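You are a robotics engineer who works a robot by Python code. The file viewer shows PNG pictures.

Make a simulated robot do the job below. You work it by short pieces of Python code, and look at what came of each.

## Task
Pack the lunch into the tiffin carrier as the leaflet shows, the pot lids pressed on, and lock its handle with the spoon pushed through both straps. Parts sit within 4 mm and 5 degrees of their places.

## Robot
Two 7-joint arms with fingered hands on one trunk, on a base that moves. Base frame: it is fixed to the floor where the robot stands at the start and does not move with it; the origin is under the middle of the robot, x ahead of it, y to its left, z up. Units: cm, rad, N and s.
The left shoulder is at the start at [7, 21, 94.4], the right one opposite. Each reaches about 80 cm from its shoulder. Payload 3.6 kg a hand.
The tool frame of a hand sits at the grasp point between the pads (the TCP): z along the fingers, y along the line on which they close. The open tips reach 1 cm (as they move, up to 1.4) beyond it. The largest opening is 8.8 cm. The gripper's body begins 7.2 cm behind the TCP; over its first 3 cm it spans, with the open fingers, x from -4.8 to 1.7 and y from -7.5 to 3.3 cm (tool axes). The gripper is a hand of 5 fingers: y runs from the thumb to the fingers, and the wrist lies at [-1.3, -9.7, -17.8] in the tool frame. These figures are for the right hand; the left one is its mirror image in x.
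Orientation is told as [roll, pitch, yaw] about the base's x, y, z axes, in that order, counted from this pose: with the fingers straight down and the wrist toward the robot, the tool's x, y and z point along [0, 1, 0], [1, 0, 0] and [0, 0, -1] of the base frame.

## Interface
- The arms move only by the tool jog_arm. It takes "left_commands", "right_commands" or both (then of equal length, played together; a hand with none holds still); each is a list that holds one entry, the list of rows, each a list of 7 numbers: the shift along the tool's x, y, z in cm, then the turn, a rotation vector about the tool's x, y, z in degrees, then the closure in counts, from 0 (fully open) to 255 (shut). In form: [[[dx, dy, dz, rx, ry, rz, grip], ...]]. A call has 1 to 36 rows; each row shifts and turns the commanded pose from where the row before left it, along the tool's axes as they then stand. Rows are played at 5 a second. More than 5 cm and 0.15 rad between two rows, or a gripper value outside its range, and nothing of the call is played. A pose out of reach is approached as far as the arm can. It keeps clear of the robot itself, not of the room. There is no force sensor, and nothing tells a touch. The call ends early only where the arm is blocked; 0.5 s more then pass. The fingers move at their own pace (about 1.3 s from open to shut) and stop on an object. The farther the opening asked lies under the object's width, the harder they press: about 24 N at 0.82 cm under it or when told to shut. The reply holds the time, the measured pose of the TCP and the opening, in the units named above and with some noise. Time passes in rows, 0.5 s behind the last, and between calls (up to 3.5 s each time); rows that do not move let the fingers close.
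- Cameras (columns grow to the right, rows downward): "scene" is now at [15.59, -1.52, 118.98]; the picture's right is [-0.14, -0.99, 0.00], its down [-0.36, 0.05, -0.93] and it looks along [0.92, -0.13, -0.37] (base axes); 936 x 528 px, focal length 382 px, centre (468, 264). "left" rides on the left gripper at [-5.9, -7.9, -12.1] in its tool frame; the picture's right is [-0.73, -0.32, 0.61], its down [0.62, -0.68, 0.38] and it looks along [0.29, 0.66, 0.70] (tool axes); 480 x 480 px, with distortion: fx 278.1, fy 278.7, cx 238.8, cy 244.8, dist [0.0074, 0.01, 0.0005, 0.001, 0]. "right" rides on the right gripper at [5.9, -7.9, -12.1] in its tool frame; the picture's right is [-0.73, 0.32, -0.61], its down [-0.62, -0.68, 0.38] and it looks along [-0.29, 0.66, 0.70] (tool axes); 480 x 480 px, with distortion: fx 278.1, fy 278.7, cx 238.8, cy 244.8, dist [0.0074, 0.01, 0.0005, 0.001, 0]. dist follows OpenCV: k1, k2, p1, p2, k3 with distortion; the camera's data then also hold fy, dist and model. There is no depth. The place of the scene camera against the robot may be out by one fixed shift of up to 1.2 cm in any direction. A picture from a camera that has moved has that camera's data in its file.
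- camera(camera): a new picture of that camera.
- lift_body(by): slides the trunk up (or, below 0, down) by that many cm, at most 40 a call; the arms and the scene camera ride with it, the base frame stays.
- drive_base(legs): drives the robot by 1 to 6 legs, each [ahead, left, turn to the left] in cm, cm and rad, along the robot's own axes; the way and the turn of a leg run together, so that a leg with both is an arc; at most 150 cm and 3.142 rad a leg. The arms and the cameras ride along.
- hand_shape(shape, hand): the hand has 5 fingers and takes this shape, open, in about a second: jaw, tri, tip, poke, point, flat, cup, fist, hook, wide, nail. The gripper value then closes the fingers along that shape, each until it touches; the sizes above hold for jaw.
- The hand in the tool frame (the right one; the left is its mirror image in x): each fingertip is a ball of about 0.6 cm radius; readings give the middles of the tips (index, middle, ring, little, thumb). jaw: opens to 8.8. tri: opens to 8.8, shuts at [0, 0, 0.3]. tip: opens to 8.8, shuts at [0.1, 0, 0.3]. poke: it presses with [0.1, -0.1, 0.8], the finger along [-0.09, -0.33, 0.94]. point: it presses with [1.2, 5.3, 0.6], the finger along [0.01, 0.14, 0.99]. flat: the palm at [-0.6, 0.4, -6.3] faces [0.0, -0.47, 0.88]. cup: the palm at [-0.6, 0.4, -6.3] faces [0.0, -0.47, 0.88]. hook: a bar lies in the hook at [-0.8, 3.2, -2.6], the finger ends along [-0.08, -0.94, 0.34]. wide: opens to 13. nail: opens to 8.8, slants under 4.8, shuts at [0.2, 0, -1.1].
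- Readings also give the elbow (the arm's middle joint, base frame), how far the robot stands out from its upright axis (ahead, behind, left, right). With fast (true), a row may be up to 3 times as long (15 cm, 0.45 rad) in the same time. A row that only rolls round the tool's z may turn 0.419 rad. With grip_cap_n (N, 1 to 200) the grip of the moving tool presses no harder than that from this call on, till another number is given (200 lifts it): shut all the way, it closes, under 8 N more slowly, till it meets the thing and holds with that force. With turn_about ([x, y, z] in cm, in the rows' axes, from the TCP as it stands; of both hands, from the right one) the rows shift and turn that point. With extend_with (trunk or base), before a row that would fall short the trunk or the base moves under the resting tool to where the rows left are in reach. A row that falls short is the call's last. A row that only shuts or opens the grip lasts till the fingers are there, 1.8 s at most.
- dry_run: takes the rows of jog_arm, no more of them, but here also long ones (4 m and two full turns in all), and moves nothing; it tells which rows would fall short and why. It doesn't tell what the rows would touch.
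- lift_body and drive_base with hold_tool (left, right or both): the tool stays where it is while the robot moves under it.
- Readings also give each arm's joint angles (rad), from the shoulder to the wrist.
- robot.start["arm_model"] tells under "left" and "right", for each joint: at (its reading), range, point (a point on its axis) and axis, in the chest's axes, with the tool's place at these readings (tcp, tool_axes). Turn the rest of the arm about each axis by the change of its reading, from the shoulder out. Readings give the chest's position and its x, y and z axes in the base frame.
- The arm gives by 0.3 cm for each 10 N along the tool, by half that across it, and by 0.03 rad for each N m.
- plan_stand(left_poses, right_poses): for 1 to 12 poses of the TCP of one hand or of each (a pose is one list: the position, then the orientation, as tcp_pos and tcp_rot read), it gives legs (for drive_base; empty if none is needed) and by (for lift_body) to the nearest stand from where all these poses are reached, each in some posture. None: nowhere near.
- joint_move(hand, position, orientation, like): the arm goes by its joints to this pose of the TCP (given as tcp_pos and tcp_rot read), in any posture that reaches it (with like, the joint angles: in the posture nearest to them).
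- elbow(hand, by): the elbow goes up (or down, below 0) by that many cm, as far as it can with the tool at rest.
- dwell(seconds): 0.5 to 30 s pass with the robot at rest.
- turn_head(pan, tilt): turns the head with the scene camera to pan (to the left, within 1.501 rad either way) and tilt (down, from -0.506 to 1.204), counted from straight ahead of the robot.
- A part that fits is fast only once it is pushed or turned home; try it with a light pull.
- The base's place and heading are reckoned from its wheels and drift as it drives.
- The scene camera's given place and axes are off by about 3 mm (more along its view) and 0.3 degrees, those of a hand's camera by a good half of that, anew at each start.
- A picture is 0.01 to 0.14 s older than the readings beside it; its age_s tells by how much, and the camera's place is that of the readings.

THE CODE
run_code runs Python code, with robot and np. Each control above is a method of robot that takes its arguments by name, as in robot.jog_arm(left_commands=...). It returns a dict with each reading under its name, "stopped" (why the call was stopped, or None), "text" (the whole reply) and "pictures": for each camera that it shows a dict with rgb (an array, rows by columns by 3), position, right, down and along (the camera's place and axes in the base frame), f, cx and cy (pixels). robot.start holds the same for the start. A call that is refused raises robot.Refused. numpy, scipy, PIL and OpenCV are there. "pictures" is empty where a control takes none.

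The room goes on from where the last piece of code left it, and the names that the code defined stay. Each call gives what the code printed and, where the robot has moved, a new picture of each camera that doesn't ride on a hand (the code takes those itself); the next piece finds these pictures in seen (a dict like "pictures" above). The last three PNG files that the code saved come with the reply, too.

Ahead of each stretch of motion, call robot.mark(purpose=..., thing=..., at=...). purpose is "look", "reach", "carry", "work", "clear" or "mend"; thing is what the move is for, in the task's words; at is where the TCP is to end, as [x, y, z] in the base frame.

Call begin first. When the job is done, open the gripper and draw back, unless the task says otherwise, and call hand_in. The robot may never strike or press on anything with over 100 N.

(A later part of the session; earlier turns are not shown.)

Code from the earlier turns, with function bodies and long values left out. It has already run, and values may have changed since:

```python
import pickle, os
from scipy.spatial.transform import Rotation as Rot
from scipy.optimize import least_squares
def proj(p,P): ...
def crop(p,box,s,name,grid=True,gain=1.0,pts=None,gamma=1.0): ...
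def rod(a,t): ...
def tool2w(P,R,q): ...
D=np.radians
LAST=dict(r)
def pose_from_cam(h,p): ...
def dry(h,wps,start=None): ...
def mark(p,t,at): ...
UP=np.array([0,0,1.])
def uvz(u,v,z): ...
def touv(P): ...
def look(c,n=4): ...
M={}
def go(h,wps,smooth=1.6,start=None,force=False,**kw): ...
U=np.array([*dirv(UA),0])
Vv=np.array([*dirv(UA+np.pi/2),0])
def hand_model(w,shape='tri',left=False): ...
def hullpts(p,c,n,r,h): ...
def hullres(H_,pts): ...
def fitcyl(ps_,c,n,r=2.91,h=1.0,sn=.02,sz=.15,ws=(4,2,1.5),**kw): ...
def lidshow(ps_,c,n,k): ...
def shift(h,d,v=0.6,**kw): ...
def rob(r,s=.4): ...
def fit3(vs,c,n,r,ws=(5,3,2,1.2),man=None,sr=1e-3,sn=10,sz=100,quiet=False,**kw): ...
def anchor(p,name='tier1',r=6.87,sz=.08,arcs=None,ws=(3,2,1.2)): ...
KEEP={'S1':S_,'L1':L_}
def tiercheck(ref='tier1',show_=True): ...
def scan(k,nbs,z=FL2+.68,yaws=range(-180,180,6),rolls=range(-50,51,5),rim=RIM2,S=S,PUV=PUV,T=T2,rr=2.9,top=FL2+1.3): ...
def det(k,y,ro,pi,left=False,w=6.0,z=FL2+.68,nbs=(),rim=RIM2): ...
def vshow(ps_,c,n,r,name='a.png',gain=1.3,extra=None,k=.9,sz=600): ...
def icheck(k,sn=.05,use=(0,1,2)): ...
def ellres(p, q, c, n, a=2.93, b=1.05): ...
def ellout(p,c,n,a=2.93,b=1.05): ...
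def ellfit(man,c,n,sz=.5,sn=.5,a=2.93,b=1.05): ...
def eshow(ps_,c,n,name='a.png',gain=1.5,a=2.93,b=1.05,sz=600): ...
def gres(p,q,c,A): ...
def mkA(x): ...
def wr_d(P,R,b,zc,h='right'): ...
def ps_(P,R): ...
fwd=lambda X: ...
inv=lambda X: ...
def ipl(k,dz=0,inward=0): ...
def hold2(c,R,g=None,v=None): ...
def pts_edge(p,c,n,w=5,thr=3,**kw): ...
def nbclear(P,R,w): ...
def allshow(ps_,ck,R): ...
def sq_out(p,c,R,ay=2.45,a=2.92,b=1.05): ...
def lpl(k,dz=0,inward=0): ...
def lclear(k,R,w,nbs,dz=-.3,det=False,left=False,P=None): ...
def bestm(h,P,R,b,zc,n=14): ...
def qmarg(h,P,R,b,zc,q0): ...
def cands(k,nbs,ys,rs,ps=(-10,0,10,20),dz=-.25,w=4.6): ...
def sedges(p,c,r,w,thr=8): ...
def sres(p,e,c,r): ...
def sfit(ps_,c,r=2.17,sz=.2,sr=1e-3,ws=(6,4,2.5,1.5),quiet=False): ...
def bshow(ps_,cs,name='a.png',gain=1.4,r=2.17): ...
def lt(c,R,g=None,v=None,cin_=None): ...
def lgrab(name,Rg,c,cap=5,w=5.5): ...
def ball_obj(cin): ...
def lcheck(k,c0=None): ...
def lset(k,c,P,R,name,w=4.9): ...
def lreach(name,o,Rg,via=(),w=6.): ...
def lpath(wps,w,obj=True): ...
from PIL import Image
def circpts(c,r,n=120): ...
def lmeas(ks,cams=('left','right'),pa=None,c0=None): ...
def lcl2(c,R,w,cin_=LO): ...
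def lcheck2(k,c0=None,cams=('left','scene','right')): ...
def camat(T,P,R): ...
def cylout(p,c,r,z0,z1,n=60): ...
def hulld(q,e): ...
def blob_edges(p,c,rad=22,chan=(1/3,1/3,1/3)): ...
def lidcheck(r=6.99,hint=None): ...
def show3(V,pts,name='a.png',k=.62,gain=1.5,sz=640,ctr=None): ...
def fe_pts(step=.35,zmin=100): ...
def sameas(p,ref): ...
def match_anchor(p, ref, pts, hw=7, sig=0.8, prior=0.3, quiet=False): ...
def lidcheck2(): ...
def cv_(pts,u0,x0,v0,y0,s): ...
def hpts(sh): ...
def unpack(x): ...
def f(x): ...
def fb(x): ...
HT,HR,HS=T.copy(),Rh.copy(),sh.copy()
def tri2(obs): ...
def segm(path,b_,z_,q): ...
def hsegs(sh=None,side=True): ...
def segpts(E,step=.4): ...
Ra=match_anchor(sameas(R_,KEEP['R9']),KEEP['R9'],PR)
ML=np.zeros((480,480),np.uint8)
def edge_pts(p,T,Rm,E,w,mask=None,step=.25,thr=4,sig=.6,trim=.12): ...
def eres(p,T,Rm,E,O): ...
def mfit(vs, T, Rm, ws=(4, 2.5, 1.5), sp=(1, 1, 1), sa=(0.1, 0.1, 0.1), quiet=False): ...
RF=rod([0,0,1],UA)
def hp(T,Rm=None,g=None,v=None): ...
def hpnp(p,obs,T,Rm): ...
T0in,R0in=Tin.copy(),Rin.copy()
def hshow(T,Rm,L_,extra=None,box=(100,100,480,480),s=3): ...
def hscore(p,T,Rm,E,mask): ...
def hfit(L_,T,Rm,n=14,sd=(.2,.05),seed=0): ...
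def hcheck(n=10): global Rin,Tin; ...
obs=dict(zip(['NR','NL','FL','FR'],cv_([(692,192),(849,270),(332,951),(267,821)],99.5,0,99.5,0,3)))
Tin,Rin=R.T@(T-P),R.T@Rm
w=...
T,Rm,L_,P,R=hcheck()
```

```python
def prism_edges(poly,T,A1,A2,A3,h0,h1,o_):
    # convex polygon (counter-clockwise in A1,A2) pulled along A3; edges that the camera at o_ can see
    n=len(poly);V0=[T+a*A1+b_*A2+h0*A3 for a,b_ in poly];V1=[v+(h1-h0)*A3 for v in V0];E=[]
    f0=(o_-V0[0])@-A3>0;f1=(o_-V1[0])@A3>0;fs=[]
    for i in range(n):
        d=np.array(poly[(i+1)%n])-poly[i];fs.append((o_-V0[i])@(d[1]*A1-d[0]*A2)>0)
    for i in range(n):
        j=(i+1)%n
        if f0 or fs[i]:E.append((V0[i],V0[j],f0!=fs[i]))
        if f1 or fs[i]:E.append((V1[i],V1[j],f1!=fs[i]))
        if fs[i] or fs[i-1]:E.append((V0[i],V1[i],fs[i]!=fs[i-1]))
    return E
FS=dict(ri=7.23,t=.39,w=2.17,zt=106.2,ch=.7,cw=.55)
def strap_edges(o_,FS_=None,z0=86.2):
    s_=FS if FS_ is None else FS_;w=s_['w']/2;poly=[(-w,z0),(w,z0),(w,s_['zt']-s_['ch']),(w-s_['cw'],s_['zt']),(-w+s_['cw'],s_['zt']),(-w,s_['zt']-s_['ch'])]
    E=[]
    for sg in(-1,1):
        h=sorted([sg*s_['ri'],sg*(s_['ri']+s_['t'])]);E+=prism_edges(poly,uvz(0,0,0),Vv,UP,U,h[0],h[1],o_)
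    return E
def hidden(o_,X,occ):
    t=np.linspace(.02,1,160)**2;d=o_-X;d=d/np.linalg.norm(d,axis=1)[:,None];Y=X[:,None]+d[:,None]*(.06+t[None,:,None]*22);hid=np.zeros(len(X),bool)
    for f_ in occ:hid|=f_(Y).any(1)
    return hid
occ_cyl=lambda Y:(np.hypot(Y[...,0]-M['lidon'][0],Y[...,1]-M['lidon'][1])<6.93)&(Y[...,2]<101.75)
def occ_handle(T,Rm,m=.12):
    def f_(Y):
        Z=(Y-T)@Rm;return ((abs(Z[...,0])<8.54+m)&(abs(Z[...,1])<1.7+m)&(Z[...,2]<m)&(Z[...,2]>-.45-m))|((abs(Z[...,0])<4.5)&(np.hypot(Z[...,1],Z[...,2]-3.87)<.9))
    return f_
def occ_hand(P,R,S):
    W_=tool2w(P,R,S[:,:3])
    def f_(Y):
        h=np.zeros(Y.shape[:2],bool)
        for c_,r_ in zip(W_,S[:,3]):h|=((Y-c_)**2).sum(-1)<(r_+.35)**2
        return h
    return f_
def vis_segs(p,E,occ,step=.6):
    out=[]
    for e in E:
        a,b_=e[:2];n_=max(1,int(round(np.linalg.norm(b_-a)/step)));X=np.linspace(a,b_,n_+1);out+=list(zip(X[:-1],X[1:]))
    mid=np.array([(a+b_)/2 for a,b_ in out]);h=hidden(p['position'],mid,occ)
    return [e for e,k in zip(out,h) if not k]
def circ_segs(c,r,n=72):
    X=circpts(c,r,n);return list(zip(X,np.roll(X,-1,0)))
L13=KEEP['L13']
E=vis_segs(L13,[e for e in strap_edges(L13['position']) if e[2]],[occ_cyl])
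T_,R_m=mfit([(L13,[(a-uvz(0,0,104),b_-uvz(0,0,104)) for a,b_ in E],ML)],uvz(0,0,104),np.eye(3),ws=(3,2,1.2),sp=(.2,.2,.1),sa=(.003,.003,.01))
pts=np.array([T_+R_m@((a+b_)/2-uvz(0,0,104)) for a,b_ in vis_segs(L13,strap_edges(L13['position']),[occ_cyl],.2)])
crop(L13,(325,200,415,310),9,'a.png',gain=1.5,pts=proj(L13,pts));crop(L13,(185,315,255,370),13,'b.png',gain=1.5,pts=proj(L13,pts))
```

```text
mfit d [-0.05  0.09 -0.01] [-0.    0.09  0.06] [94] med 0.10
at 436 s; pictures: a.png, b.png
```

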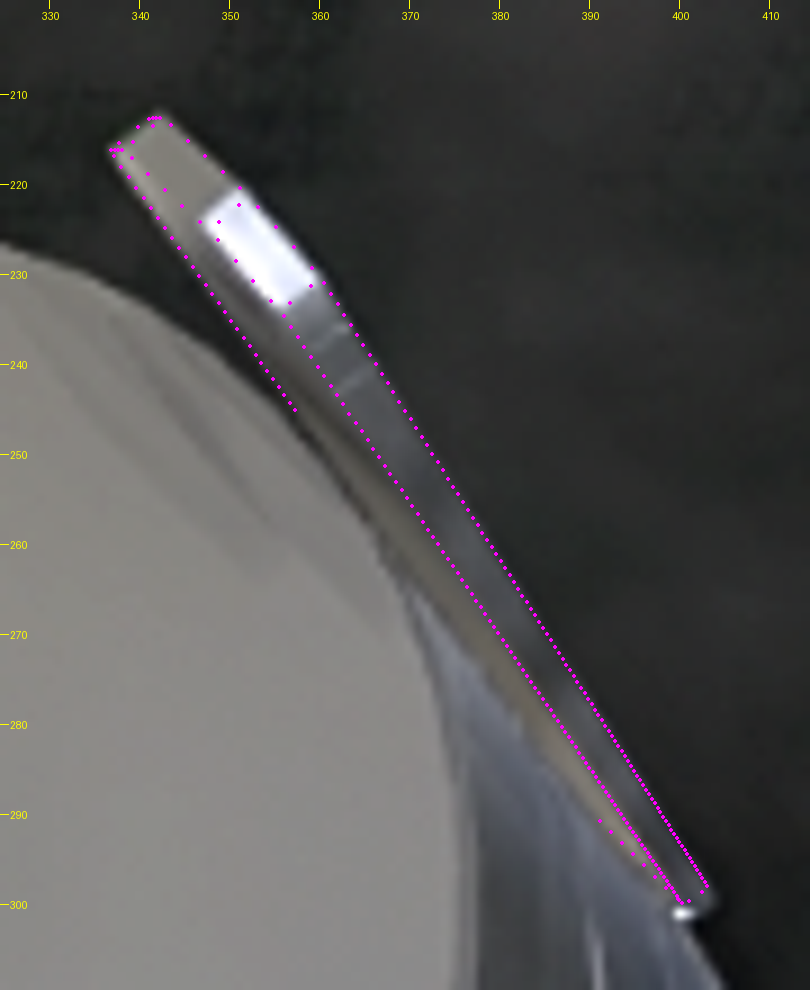

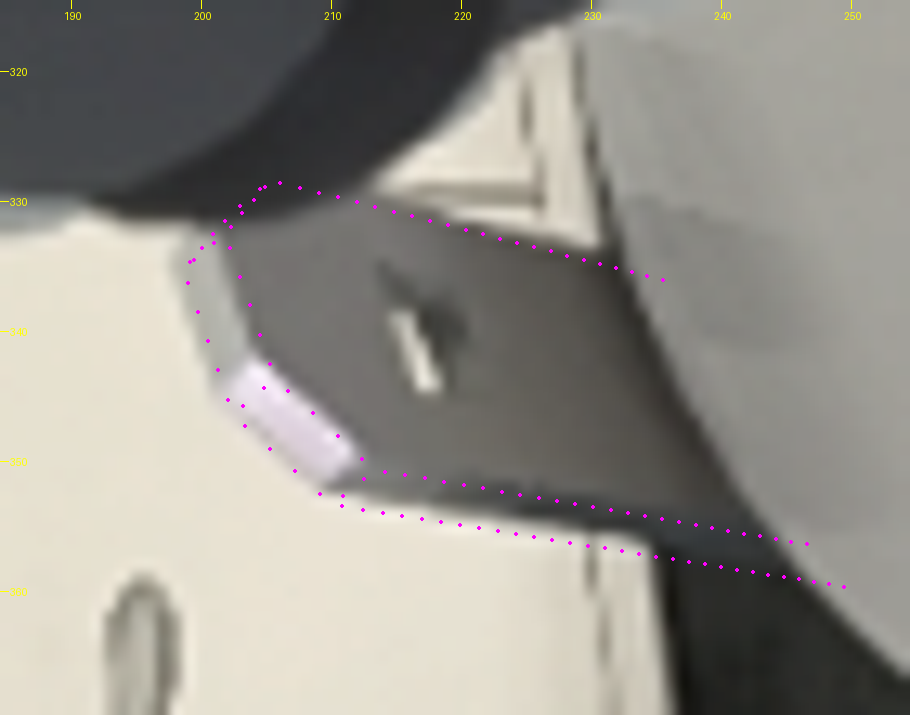

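```python
FS['zt']=106.27
def regcam(p,occ,mask=None,lid=True,ws=(4,2.5,1.5),sp=(.25,.25,.15),sa=(.002,.002,.004),quiet=False,z0=86.2):
    C0=uvz(0,0,104);E=vis_segs(p,[e for e in strap_edges(p['position'],z0=z0) if e[2]],occ,.8)
    if lid:
        o_=p['position'];El=[e for e in circ_segs(M['lidon'],LR) if ((e[0]-M['lidon'])[:2]@(o_-e[0])[:2])<0]
        E+=vis_segs(p,El,[f_ for f_ in occ if f_ is not occ_cyl],5)
    T_,Q=mfit([(p,[(a-C0,b_-C0) for a,b_ in E],mask)],C0,np.eye(3),ws=ws,sp=sp,sa=sa,quiet=quiet)
    q=dict(p);q['position']=C0+Q.T@(p['position']-T_)
    for a in('right','down','along'):q[a]=Q.T@p[a]
    return q
LR=7.0
L13a=regcam(L13,[occ_cyl],ML,lid=False)
c_,n_,r_=fit3([(L13a,dict(mode='abs',mask=ML,arcs=[(170,400)]))],M['lidon']*[1,1,0]+[0,0,101.83],UP,7.,sn=1e-4,sz=.05,sr=.05,ws=(3,2,1.2));print(touv(c_))
M['lidon']=c_;LR=r_
def hall(T,Rm,L_,P,R,show_=True):
    S_=look('scene',8);R_=look('right',8);Hs=hand_model(0,'jaw',True)
    oh=occ_handle(T,Rm);ok=lambda Y:(np.hypot(Y[...,0]-M['lidon'][0],Y[...,1]-M['lidon'][1])<1.5)&(Y[...,2]<103.2)&(Y[...,2]>101.9)
    La=regcam(L_,[occ_cyl,oh,ok],ML);Sa=regcam(S_,[occ_cyl,oh,ok,occ_hand(P,R,Hs)],z0=92);Ra=regcam(sameas(R_,RREF),[occ_cyl,oh,ok,occ_hand(P,R,Hs)],z0=92)
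    E=hsegs();Ew=[(T+Rm@a,T+Rm@b_) for a,b_ in E];vs=[(La,E,ML)]
    bar=lambda Y:(abs(((Y-T)@Rm)[...,0])<4.5)&(np.hypot(((Y-T)@Rm)[...,1],((Y-T)@Rm)[...,2]-3.87)<.9)
    for p in(Sa,Ra):vs.append((p,[(Rm.T@(a-T),Rm.T@(b_-T)) for a,b_ in vis_segs(p,Ew,[bar,occ_hand(P,R,Hs)],1.2)],None))
    res=[]
    for nm,v in(('L',vs[:1]),('S',vs[1:2]),('R',vs[2:]),('all',vs)):
        T1,R1=mfit(v,T,Rm,ws=(4,2.5,1.5),sp=(.3,.3,.3 if nm in('L','all') else .03),sa=(.03,.03,.03) if nm in('L','all') else (.003,.003,.02),quiet=True)
        print(nm,'near',touv(T1+R1@[-7.39,0,-.45])+[7.425,0,0],'far',touv(T1+R1@[7.39,0,-.45])-[7.425,0,0],np.degrees(Rot.from_matrix(RF.T@R1).as_rotvec()))
    if show_:
        pts=np.vstack([T1+segpts(hsegs(),.5)@R1.T,fe_pts(.6,102)]);show3((La,Sa,Ra),pts,'b.png',k=.56,gain=1.3)
    return T1,R1,(La,Sa,Ra)
RREF=Ra
T1,R1,V=hall(T,Rm,L_,P,R)
```

```text
mfit d [-0.05  0.13 -0.02] [-0.    0.07  0.02] [103] med 0.10
c [ 95.76   1.99 101.83] tilt [ 0. -0.] r 6.998 med 0.06 [40]
[  0.05  -0.43 101.83]
mfit d [-0.07  0.09  0.  ] [ 0.03 -0.04 -0.01] [65] med 0.19
mfit d [-0.07  0.11 -0.06] [ 0.06  0.01 -0.07] [146] med 0.27
mfit d [-0.07  0.3  -0.08] [-0.    0.1  -0.05] [208] med 0.29
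L near [ -0.08   4.16 107.7 ] far [ -0.17   3.84 106.96] [-4.3   2.91 -1.11]
S near [ -0.1    4.02 107.7 ] far [ -0.19   3.81 106.97] [-4.31  2.86 -0.72]
R near [  0.06   3.39 107.66] far [ -0.03   3.58 106.92] [-4.29  2.85  0.85]
all near [ -0.1    4.03 107.45] far [ -0.19   3.81 106.89] [-4.3   2.17 -0.79]
at 436 s; pictures: b.png
```

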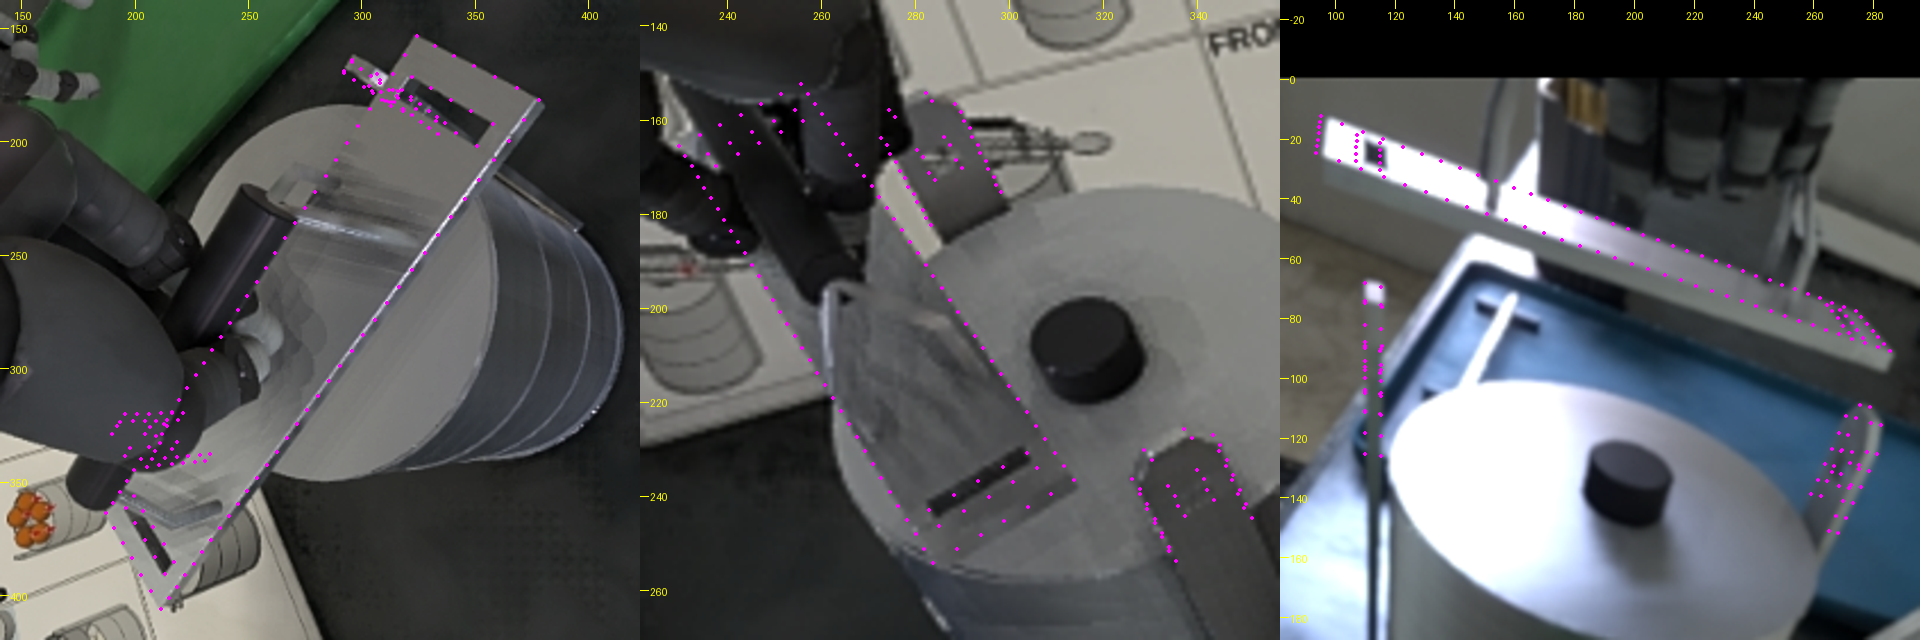

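```python
Hs=hand_model(0,'jaw',True);oh=occ_handle(T,Rm,.2);C0=uvz(0,0,104)
okn=lambda Y:(np.hypot(Y[...,0]-95.6,Y[...,1]-2.2)<1.6)&(Y[...,2]<103.25)&(Y[...,2]>101.95)
ostr=lambda Y:(abs(abs((Y-C0)@U)-7.42)<.35)&(abs((Y-C0)@Vv)<1.25)&(Y[...,2]<106.4)
PIC=[(KEEP['L13'],[],ML),(KEEP['L12'],[],ML),(L_,[oh],ML),(V[1],[oh,occ_hand(P,R,Hs)],None),(V[2],[oh,occ_hand(P,R,Hs)],None)]
def knob_segs(c,r,z0,z1,o_):
    a=np.linspace(0,2*np.pi,24,endpoint=False);poly=[(r*np.cos(t),r*np.sin(t)) for t in a]
    return [e[:2] for e in prism_edges(poly,np.array([c[0],c[1],0]),np.array([1.,0,0]),np.array([0,1.,0]),UP,z0,z1,o_) if e[2]]
def camd(p,d):
    Q=Rot.from_rotvec(d[3:6]).as_matrix();q=dict(p);q['position']=C0+Q@(p['position']+d[:3]-C0)
    for a in('right','down','along'):q[a]=Q@p[a]
    return q
x=np.r_[95.6,2.2,101.83,7.0,1.33,103.1,np.zeros(30)];x0=x.copy()
def lidm(x):return np.array([x[0],x[1],x[2]]),x[3]
# fixed lists of segments in unit form, so that they follow the parameters
SG=[]
for p,oc,m in PIC:
    o_=p['position'];Es=vis_segs(p,[e for e in strap_edges(o_,z0=92) if e[2]],oc+[occ_cyl,okn],.8)
    cs=circ_segs(np.zeros(3),1.,120);mid=np.array([x[:3]+7*(a+b_)/2 for a,b_ in cs]);h=hidden(o_,mid,oc+[okn,ostr]);El=[e for e,k in zip(cs,h) if not k]
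    Ek=knob_segs((0,0),1.,0,1.,(o_-[x[0],x[1],x[2]])/[1.33,1.33,1.27]);mid=np.array([x[:3]+(a+b_)/2*[1.33,1.33,1.27] for a,b_ in Ek]);h=hidden(o_,mid,oc+[ostr]);Ek=[e for e,k in zip(Ek,h) if not k]
    SG.append((Es,El,Ek))
def segs_of(i,x):
    Es,El,Ek=SG[i];sk=np.array([x[4],x[4],x[5]-x[2]])
    return Es+[(x[:3]+x[3]*a,x[:3]+x[3]*b_) for a,b_ in El]+[(x[:3]+sk*a,x[:3]+sk*b_) for a,b_ in Ek]
I3=np.eye(3);Z3=np.zeros(3)
for w in(5,3,1.8,1.3):
    O=[edge_pts(camd(p,x[6+6*i:12+6*i]),Z3,I3,segs_of(i,x),w,m,step=.3,trim=.08) for i,(p,oc,m) in enumerate(PIC)]
    def f(x):
        e=[rob(eres(camd(p,x[6+6*i:12+6*i]),Z3,I3,segs_of(i,x),O[i]),.4 if w<2.6 else 1) for i,(p,oc,m) in enumerate(PIC)]
        return np.concatenate(e+[x[6:]/np.tile([.3,.3,.3,.006,.006,.006],5)])
    x=least_squares(f,x,x_scale=np.r_[np.ones(6),np.tile([1,1,1,.03,.03,.03],5)],max_nfev=15).x
print(touv(x[:3]),x[3:6]);print(np.round(x[6:].reshape(5,6)*[1,1,1,57.3,57.3,57.3],2),[len(o) for o in O])
ims=[]
for i,(p,oc,m) in enumerate(PIC):
    q=camd(p,x[6+6*i:12+6*i]);pts=proj(q,np.array([(a+b_)/2 for a,b_ in segs_of(i,x)]));qq=proj(q,np.vstack([circpts(x[:3],7,20),fe_pts(1,102)]));u0,v0=((qq.max(0)+qq.min(0))/2).astype(int);hw=int(max(np.ptp(qq,axis=0))*.56)
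    crop(q,(u0-hw,v0-hw,u0+hw,v0+hw),900/(2*hw)+1e-6,'t.png',gain=1.3,pts=pts);ims.append(np.array(Image.open('t.png'))[:900,:900])
os.remove('t.png');Image.fromarray(np.hstack([ims[0],ims[1]])).save('a.png');Image.fromarray(np.hstack(ims[3:])).save('b.png');XB=x.copy()
```

```text
[  0.03  -0.29 101.79] [  7.     1.36 103.15]
[[ 0.03 -0.06 -0.05  0.23 -0.09  0.03]
 [ 0.    0.09  0.02  0.03 -0.08  0.01]
 [ 0.35 -0.2  -0.13  0.42  0.44 -0.05]
 [ 0.11  0.02 -0.19 -0.04  0.01  0.07]
 [-0.01 -0.04  0.04  0.09 -0.01  0.06]] [249, 279, 131, 281, 355]
at 436 s; pictures: a.png, b.png
```

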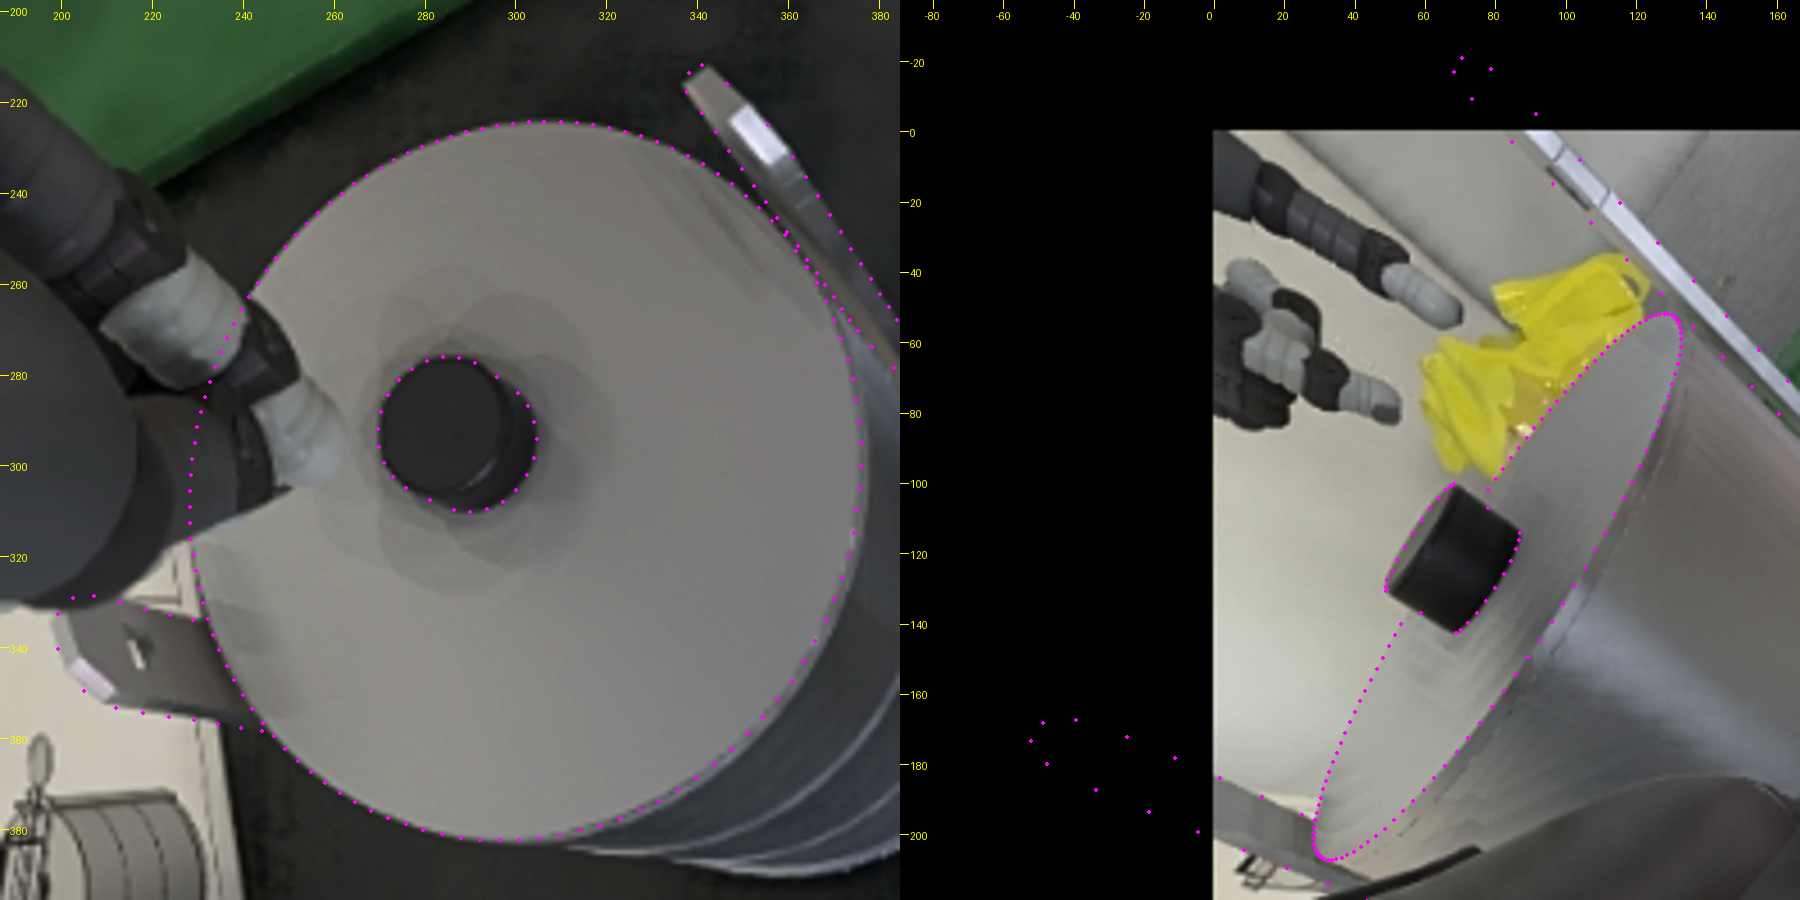

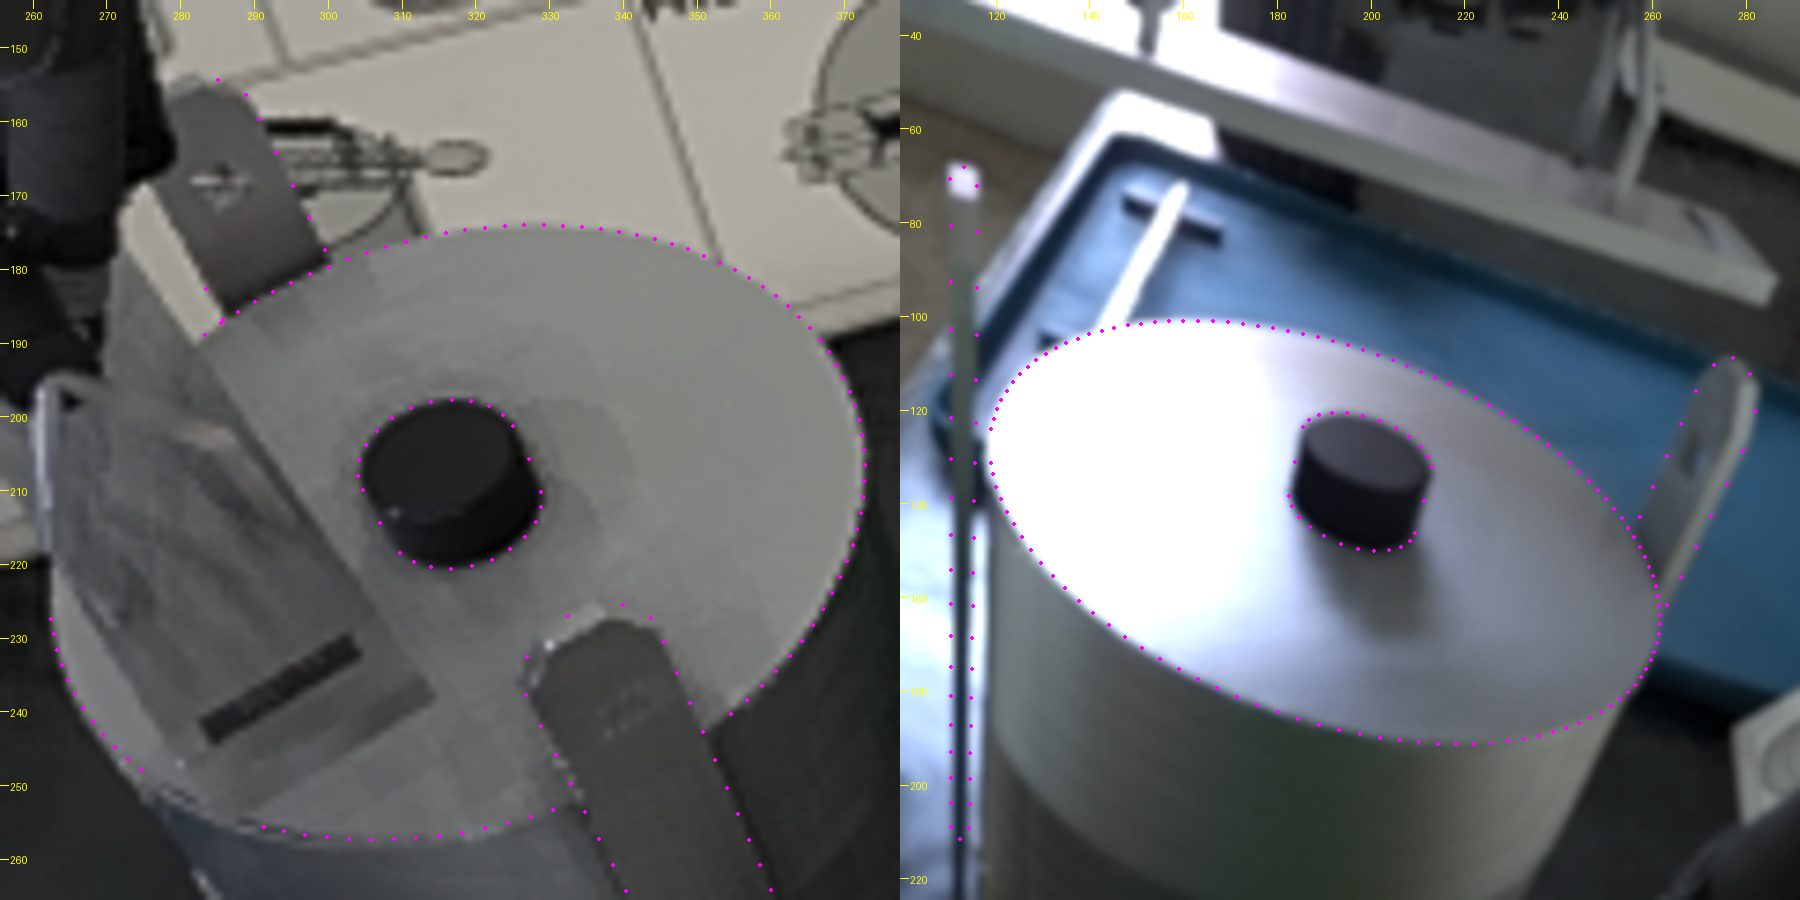

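```python
M['lidon']=XB[:3].copy();LR=7.0;RREF=camd(V[2],XB[30:36]);KZ=103.15
def plate_segs(p,T,Rm,th=.55):
    # visible outline of the plate as a box, with the slots' top edges, in the handle's frame
    L,W=HS[:2];o_=Rm.T@(p['position']-T);poly=[(-L/2,-W/2),(L/2,-W/2),(L/2,W/2),(-L/2,W/2)]
    return [e[:2] for e in prism_edges(poly,np.zeros(3),I3[0],I3[1],I3[2],-th,0,o_)]+hsegs()[4:]
def hall(T,Rm,L_,P,R,show_=True,th=.55):
    S_=look('scene',8);R_=look('right',8);Hs=hand_model(0,'jaw',True);oc=[occ_cyl,occ_handle(T,Rm,.2),okn]
    La=regcam(L_,oc,ML);Sa=regcam(S_,oc+[occ_hand(P,R,Hs)],z0=92);Ra=regcam(sameas(R_,RREF),oc+[occ_hand(P,R,Hs)],z0=92,sp=(.1,.1,.1))
    vs=[(La,hsegs(),ML)]
    bar=lambda Y:(abs(((Y-T)@Rm)[...,0])<4.5)&(np.hypot(((Y-T)@Rm)[...,1],((Y-T)@Rm)[...,2]-3.87)<.9)
    for p in(Sa,Ra):vs.append((p,[(Rm.T@(a-T),Rm.T@(b_-T)) for a,b_ in vis_segs(p,[(T+Rm@a,T+Rm@b_) for a,b_ in plate_segs(p,T,Rm,th)],[bar,occ_hand(P,R,Hs)],1.2)],None))
    T0=T+La['position']-L_['position']
    for nm,v in(('L',vs[:1]),('SR',vs[1:]),('all',vs)):
        T1,R1=mfit(v,T0,Rm,ws=(2.5,1.5,1.2),sp=(.2,.2,.2),sa=(.02,.02,.02),quiet=True)
        print(nm,'near',touv(T1+R1@[-7.39,0,-th])+[7.425,0,0],'far',touv(T1+R1@[7.39,0,-th])-[7.425,0,0],np.degrees(Rot.from_matrix(RF.T@R1).as_rotvec()))
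    if show_:
        ims=[]
        for p in(La,Sa,Ra):
            pts=np.vstack([T1+segpts(plate_segs(p,T1,R1,th),.5)@R1.T,[(a+b_)/2 for a,b_ in vis_segs(p,strap_edges(p['position'],z0=101),oc[:2],.4)]])
            q=proj(p,pts);u0,v0=((q.max(0)+q.min(0))/2).astype(int);hw=int(max(np.ptp(q,axis=0))*.56)
            crop(p,(u0-hw,v0-hw,u0+hw,v0+hw),950/(2*hw)+1e-6,'t.png',gain=1.3,pts=q);ims.append(np.array(Image.open('t.png'))[:950,:950])
        os.remove('t.png');Image.fromarray(ims[0]).save('a.png');Image.fromarray(np.hstack(ims[1:])).save('b.png')
    return T1,R1,(La,Sa,Ra)
T1,R1,V=hall(T,Rm,L_,P,R)
```

```text
mfit d [-0.24  0.07  0.06] [-0.03  0.05 -0.05] [88] med 0.10
mfit d [-0.1   0.1   0.05] [ 0.04 -0.   -0.11] [152] med 0.15
mfit d [ 0. -0.  0.] [-0.    0.   -0.02] [208] med 0.21
L near [  0.07   4.13 107.53] far [ -0.02   3.83 106.82] [-4.33  2.79 -1.07]
SR near [  0.03   4.02 107.37] far [ -0.06   3.82 106.76] [-3.73  2.37 -0.71]
all near [  0.05   4.04 107.35] far [ -0.03   3.81 106.78] [-3.96  2.27 -0.81]
at 436 s; pictures: a.png, b.png
```

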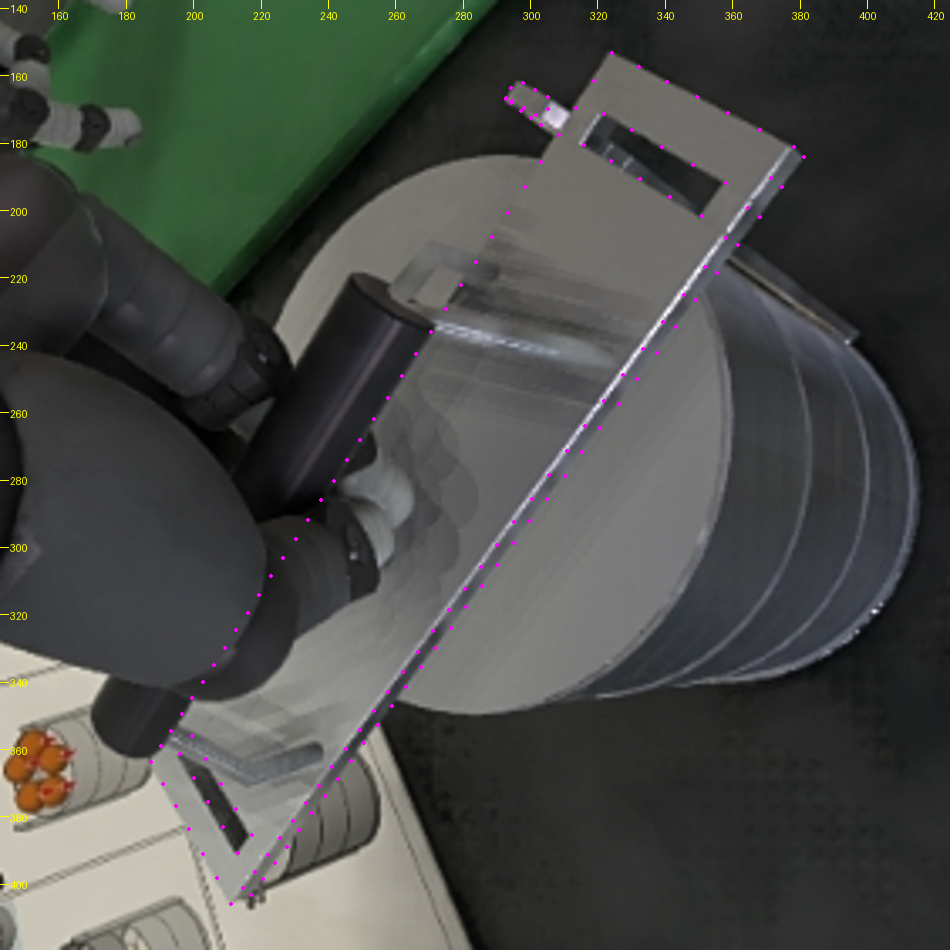

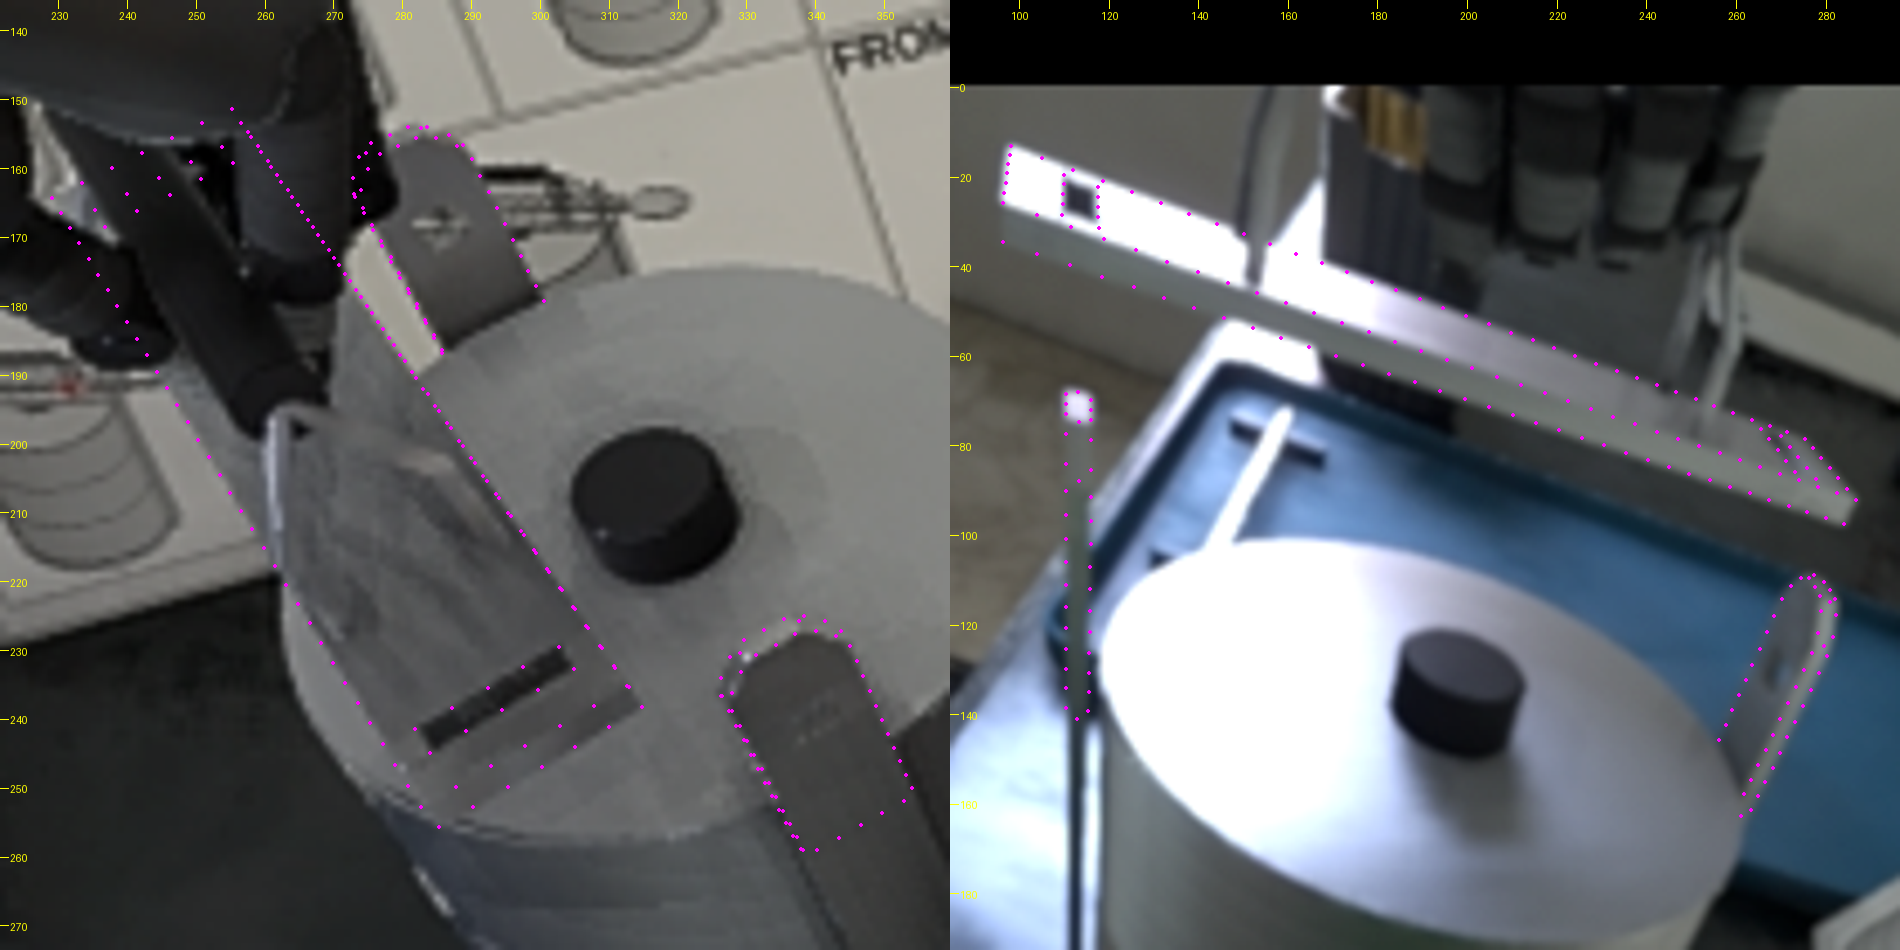

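```python
def hmove(P,R,Tc,d,yaw=0,v=.9,mid=None):
    Q=rod([0,0,1],D(yaw));P1=Tc+Q@(P-Tc)+d
    return go('left',[(P1,Q@R,None,v)],start=(P,R),smooth=1.5)
hmove(P,R,T,-3.92*Vv-.01*U+[0,0,.0],.8,.9)
T,Rm,L_,P,R=hcheck(4)
T1,R1,V=hall(T,Rm,L_,P,R)
```

```text
rows 6 err [-0.03  0.07  0.05] [-0.15 -0.1   0.24]
left t 438.1 P [ 95.41   3.27 109.61] rpy [  9.78   7.75 -87.72] w 0.0 q [1.62, 0.342, -1.436, 1.611, 1.696, -1.189, -0.489] stop None
scores [22.6, 17.4, 16.4, 12.3]
moved in hand [0.21 0.69 0.32] [-2.3   2.29  4.82]
in hand [-0.13  1.56  1.96] uv [ -0.04  -0.39 107.46] ang [-6.7   5.23  4.69]
mfit d [-0.19  0.12  0.01] [-0.02  0.16 -0.03] [150] med 0.12
mfit d [-0.11  0.12  0.05] [ 0.03  0.01 -0.07] [113] med 0.10
mfit d [-0.01  0.    0.01] [ 0.02  0.01 -0.03] [195] med 0.21
L near [  0.16  -1.21 107.59] far [ -0.03   0.04 106.21] [-6.46  5.1   5.13]
SR near [  0.14  -1.13 107.55] far [ -0.06   0.17 106.14] [-7.37  5.17  5.41]
all near [  0.15  -1.11 107.56] far [ -0.03   0.06 106.21] [-7.19  4.95  4.9 ]
at 438 s; pictures: scene, a.png, b.png
```

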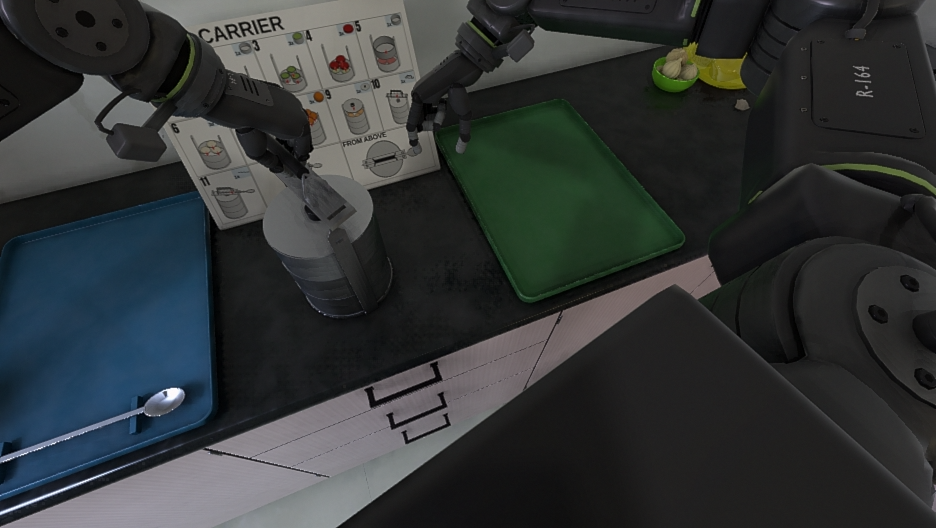

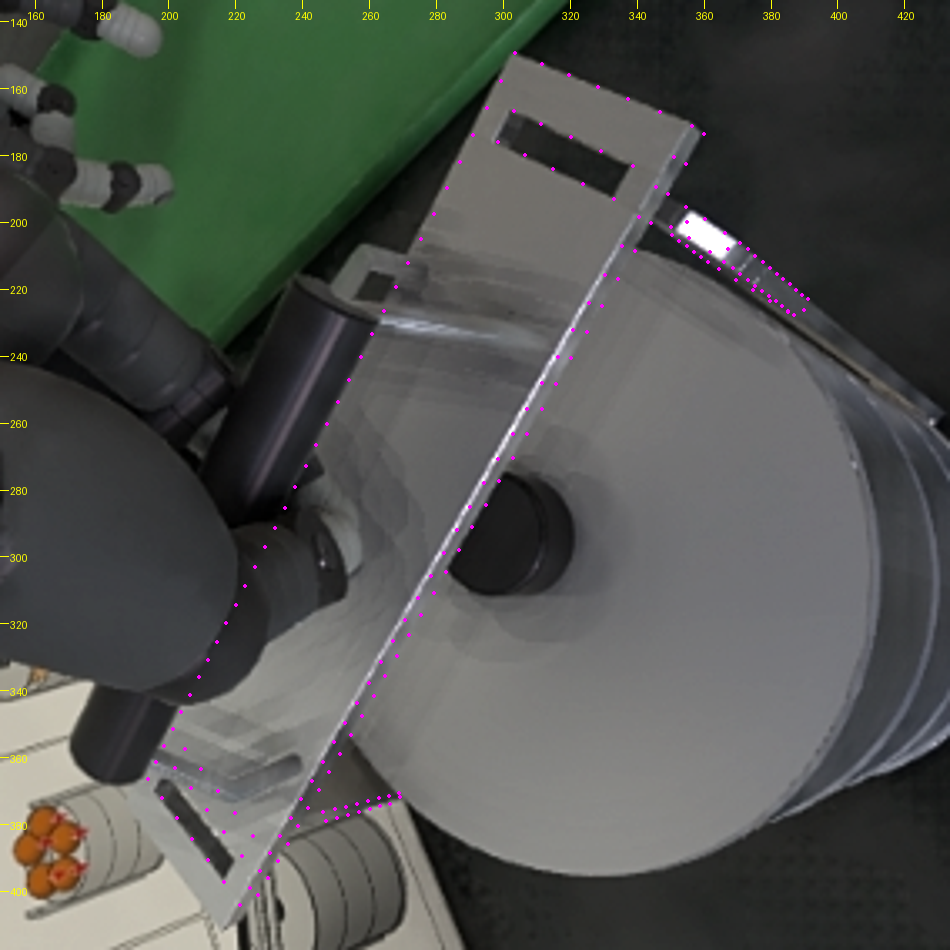

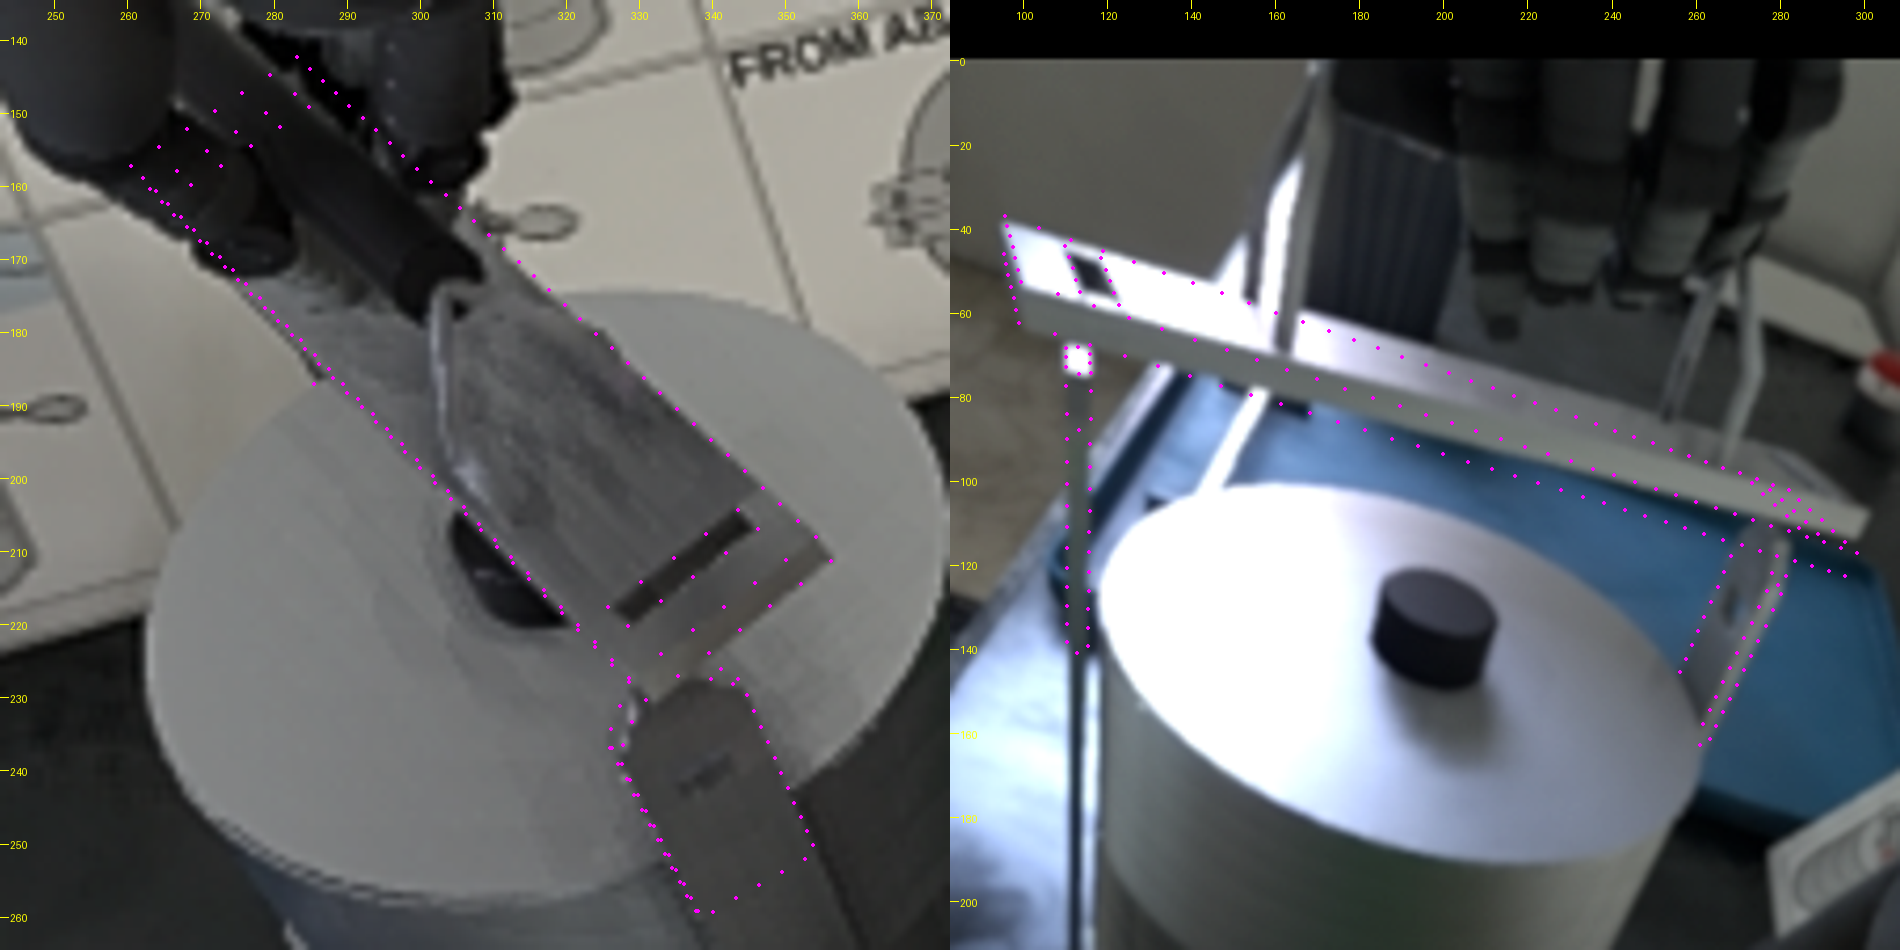

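```python
def hpnp2(obs,T,Rm):
    H=hpts(HS)
    def f(x):
        R1=Rm@Rot.from_rotvec(x[3:]).as_matrix()
        return np.concatenate([(proj(p,T+x[:3]+np.array([H[k] for k in o],float)@R1.T)-np.array(list(o.values()))).ravel() for p,o in obs])
    s=least_squares(f,np.zeros(6));print('pnp',np.round(s.fun,1));return T+s.x[:3],Rm@Rot.from_rotvec(s.x[3:]).as_matrix()
La,Sa,Ra=V
oL=dict(zip(['NR','NL','FL','f1','f4'],cv_([(516,52),(699,125),(226,925),(155,789),(226,880)],160,35,140,21,3.346)))
oR=dict(zip(['NL','NR','FR'],cv_([(1001,219),(1021,288),(1869,513)],100,1024,0,61,4.2)))
T2,R2=hpnp2([(La,oL),(Ra,oR)],T1,R1)
T=T2-(La['position']-L_['position']);Tin,Rin=R.T@(T-P),R.T@R2
T,Rm,L_,P,R=hcheck(1)
T1,R1,V=hall(T,Rm,L_,P,R);print(LAST['left_fingertips'])
print('bar in hand',[R.T@(T+Rm@[x_,0,3.87]-P) for x_ in(-4,0,4)])
```

```text
pnp [ 0.4  0.4 -0.5 -0.3 -0.5  1.4  0.5 -0.9  0.2 -0.9  0.2  0.6  0.1 -0.7 -0.2 -0.3]
scores [28.3]
moved in hand [ 0.02 -0.02 -0.09] [2.79 0.49 0.43]
in hand [-0.11  1.21  1.58] uv [ -0.02  -0.1  107.89] ang [-5.09  2.78  6.31]
mfit d [-0.19  0.12  0.02] [-0.02  0.15 -0.03] [148] med 0.12
mfit d [-0.12  0.12  0.06] [ 0.03  0.   -0.06] [111] med 0.10
mfit d [-0.01  0.01  0.  ] [ 0.02  0.01 -0.03] [205] med 0.20
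L near [  0.19  -1.1  107.7 ] far [  0.02   0.49 106.95] [-5.12  2.64  6.31]
SR near [  0.17  -1.13 107.56] far [  0.01   0.39 106.86] [-7.28  2.33  6.06]
all near [  0.17  -1.14 107.56] far [  0.01   0.4  106.86] [-7.37  2.32  6.12]
[[-0.16, 0.6, 0.32], [0.95, -0.15, 0.07], [2.33, 0.01, -0.07], [3.68, 0.32, -1.07], [-0.1, -0.05, -0.12]]
bar in hand [array([-3.07,  1.45, -3.13]), array([ 0.63,  0.32, -2.12]), array([ 4.33, -0.81, -1.1 ])]
at 438 s; pictures: a.png, b.png
```

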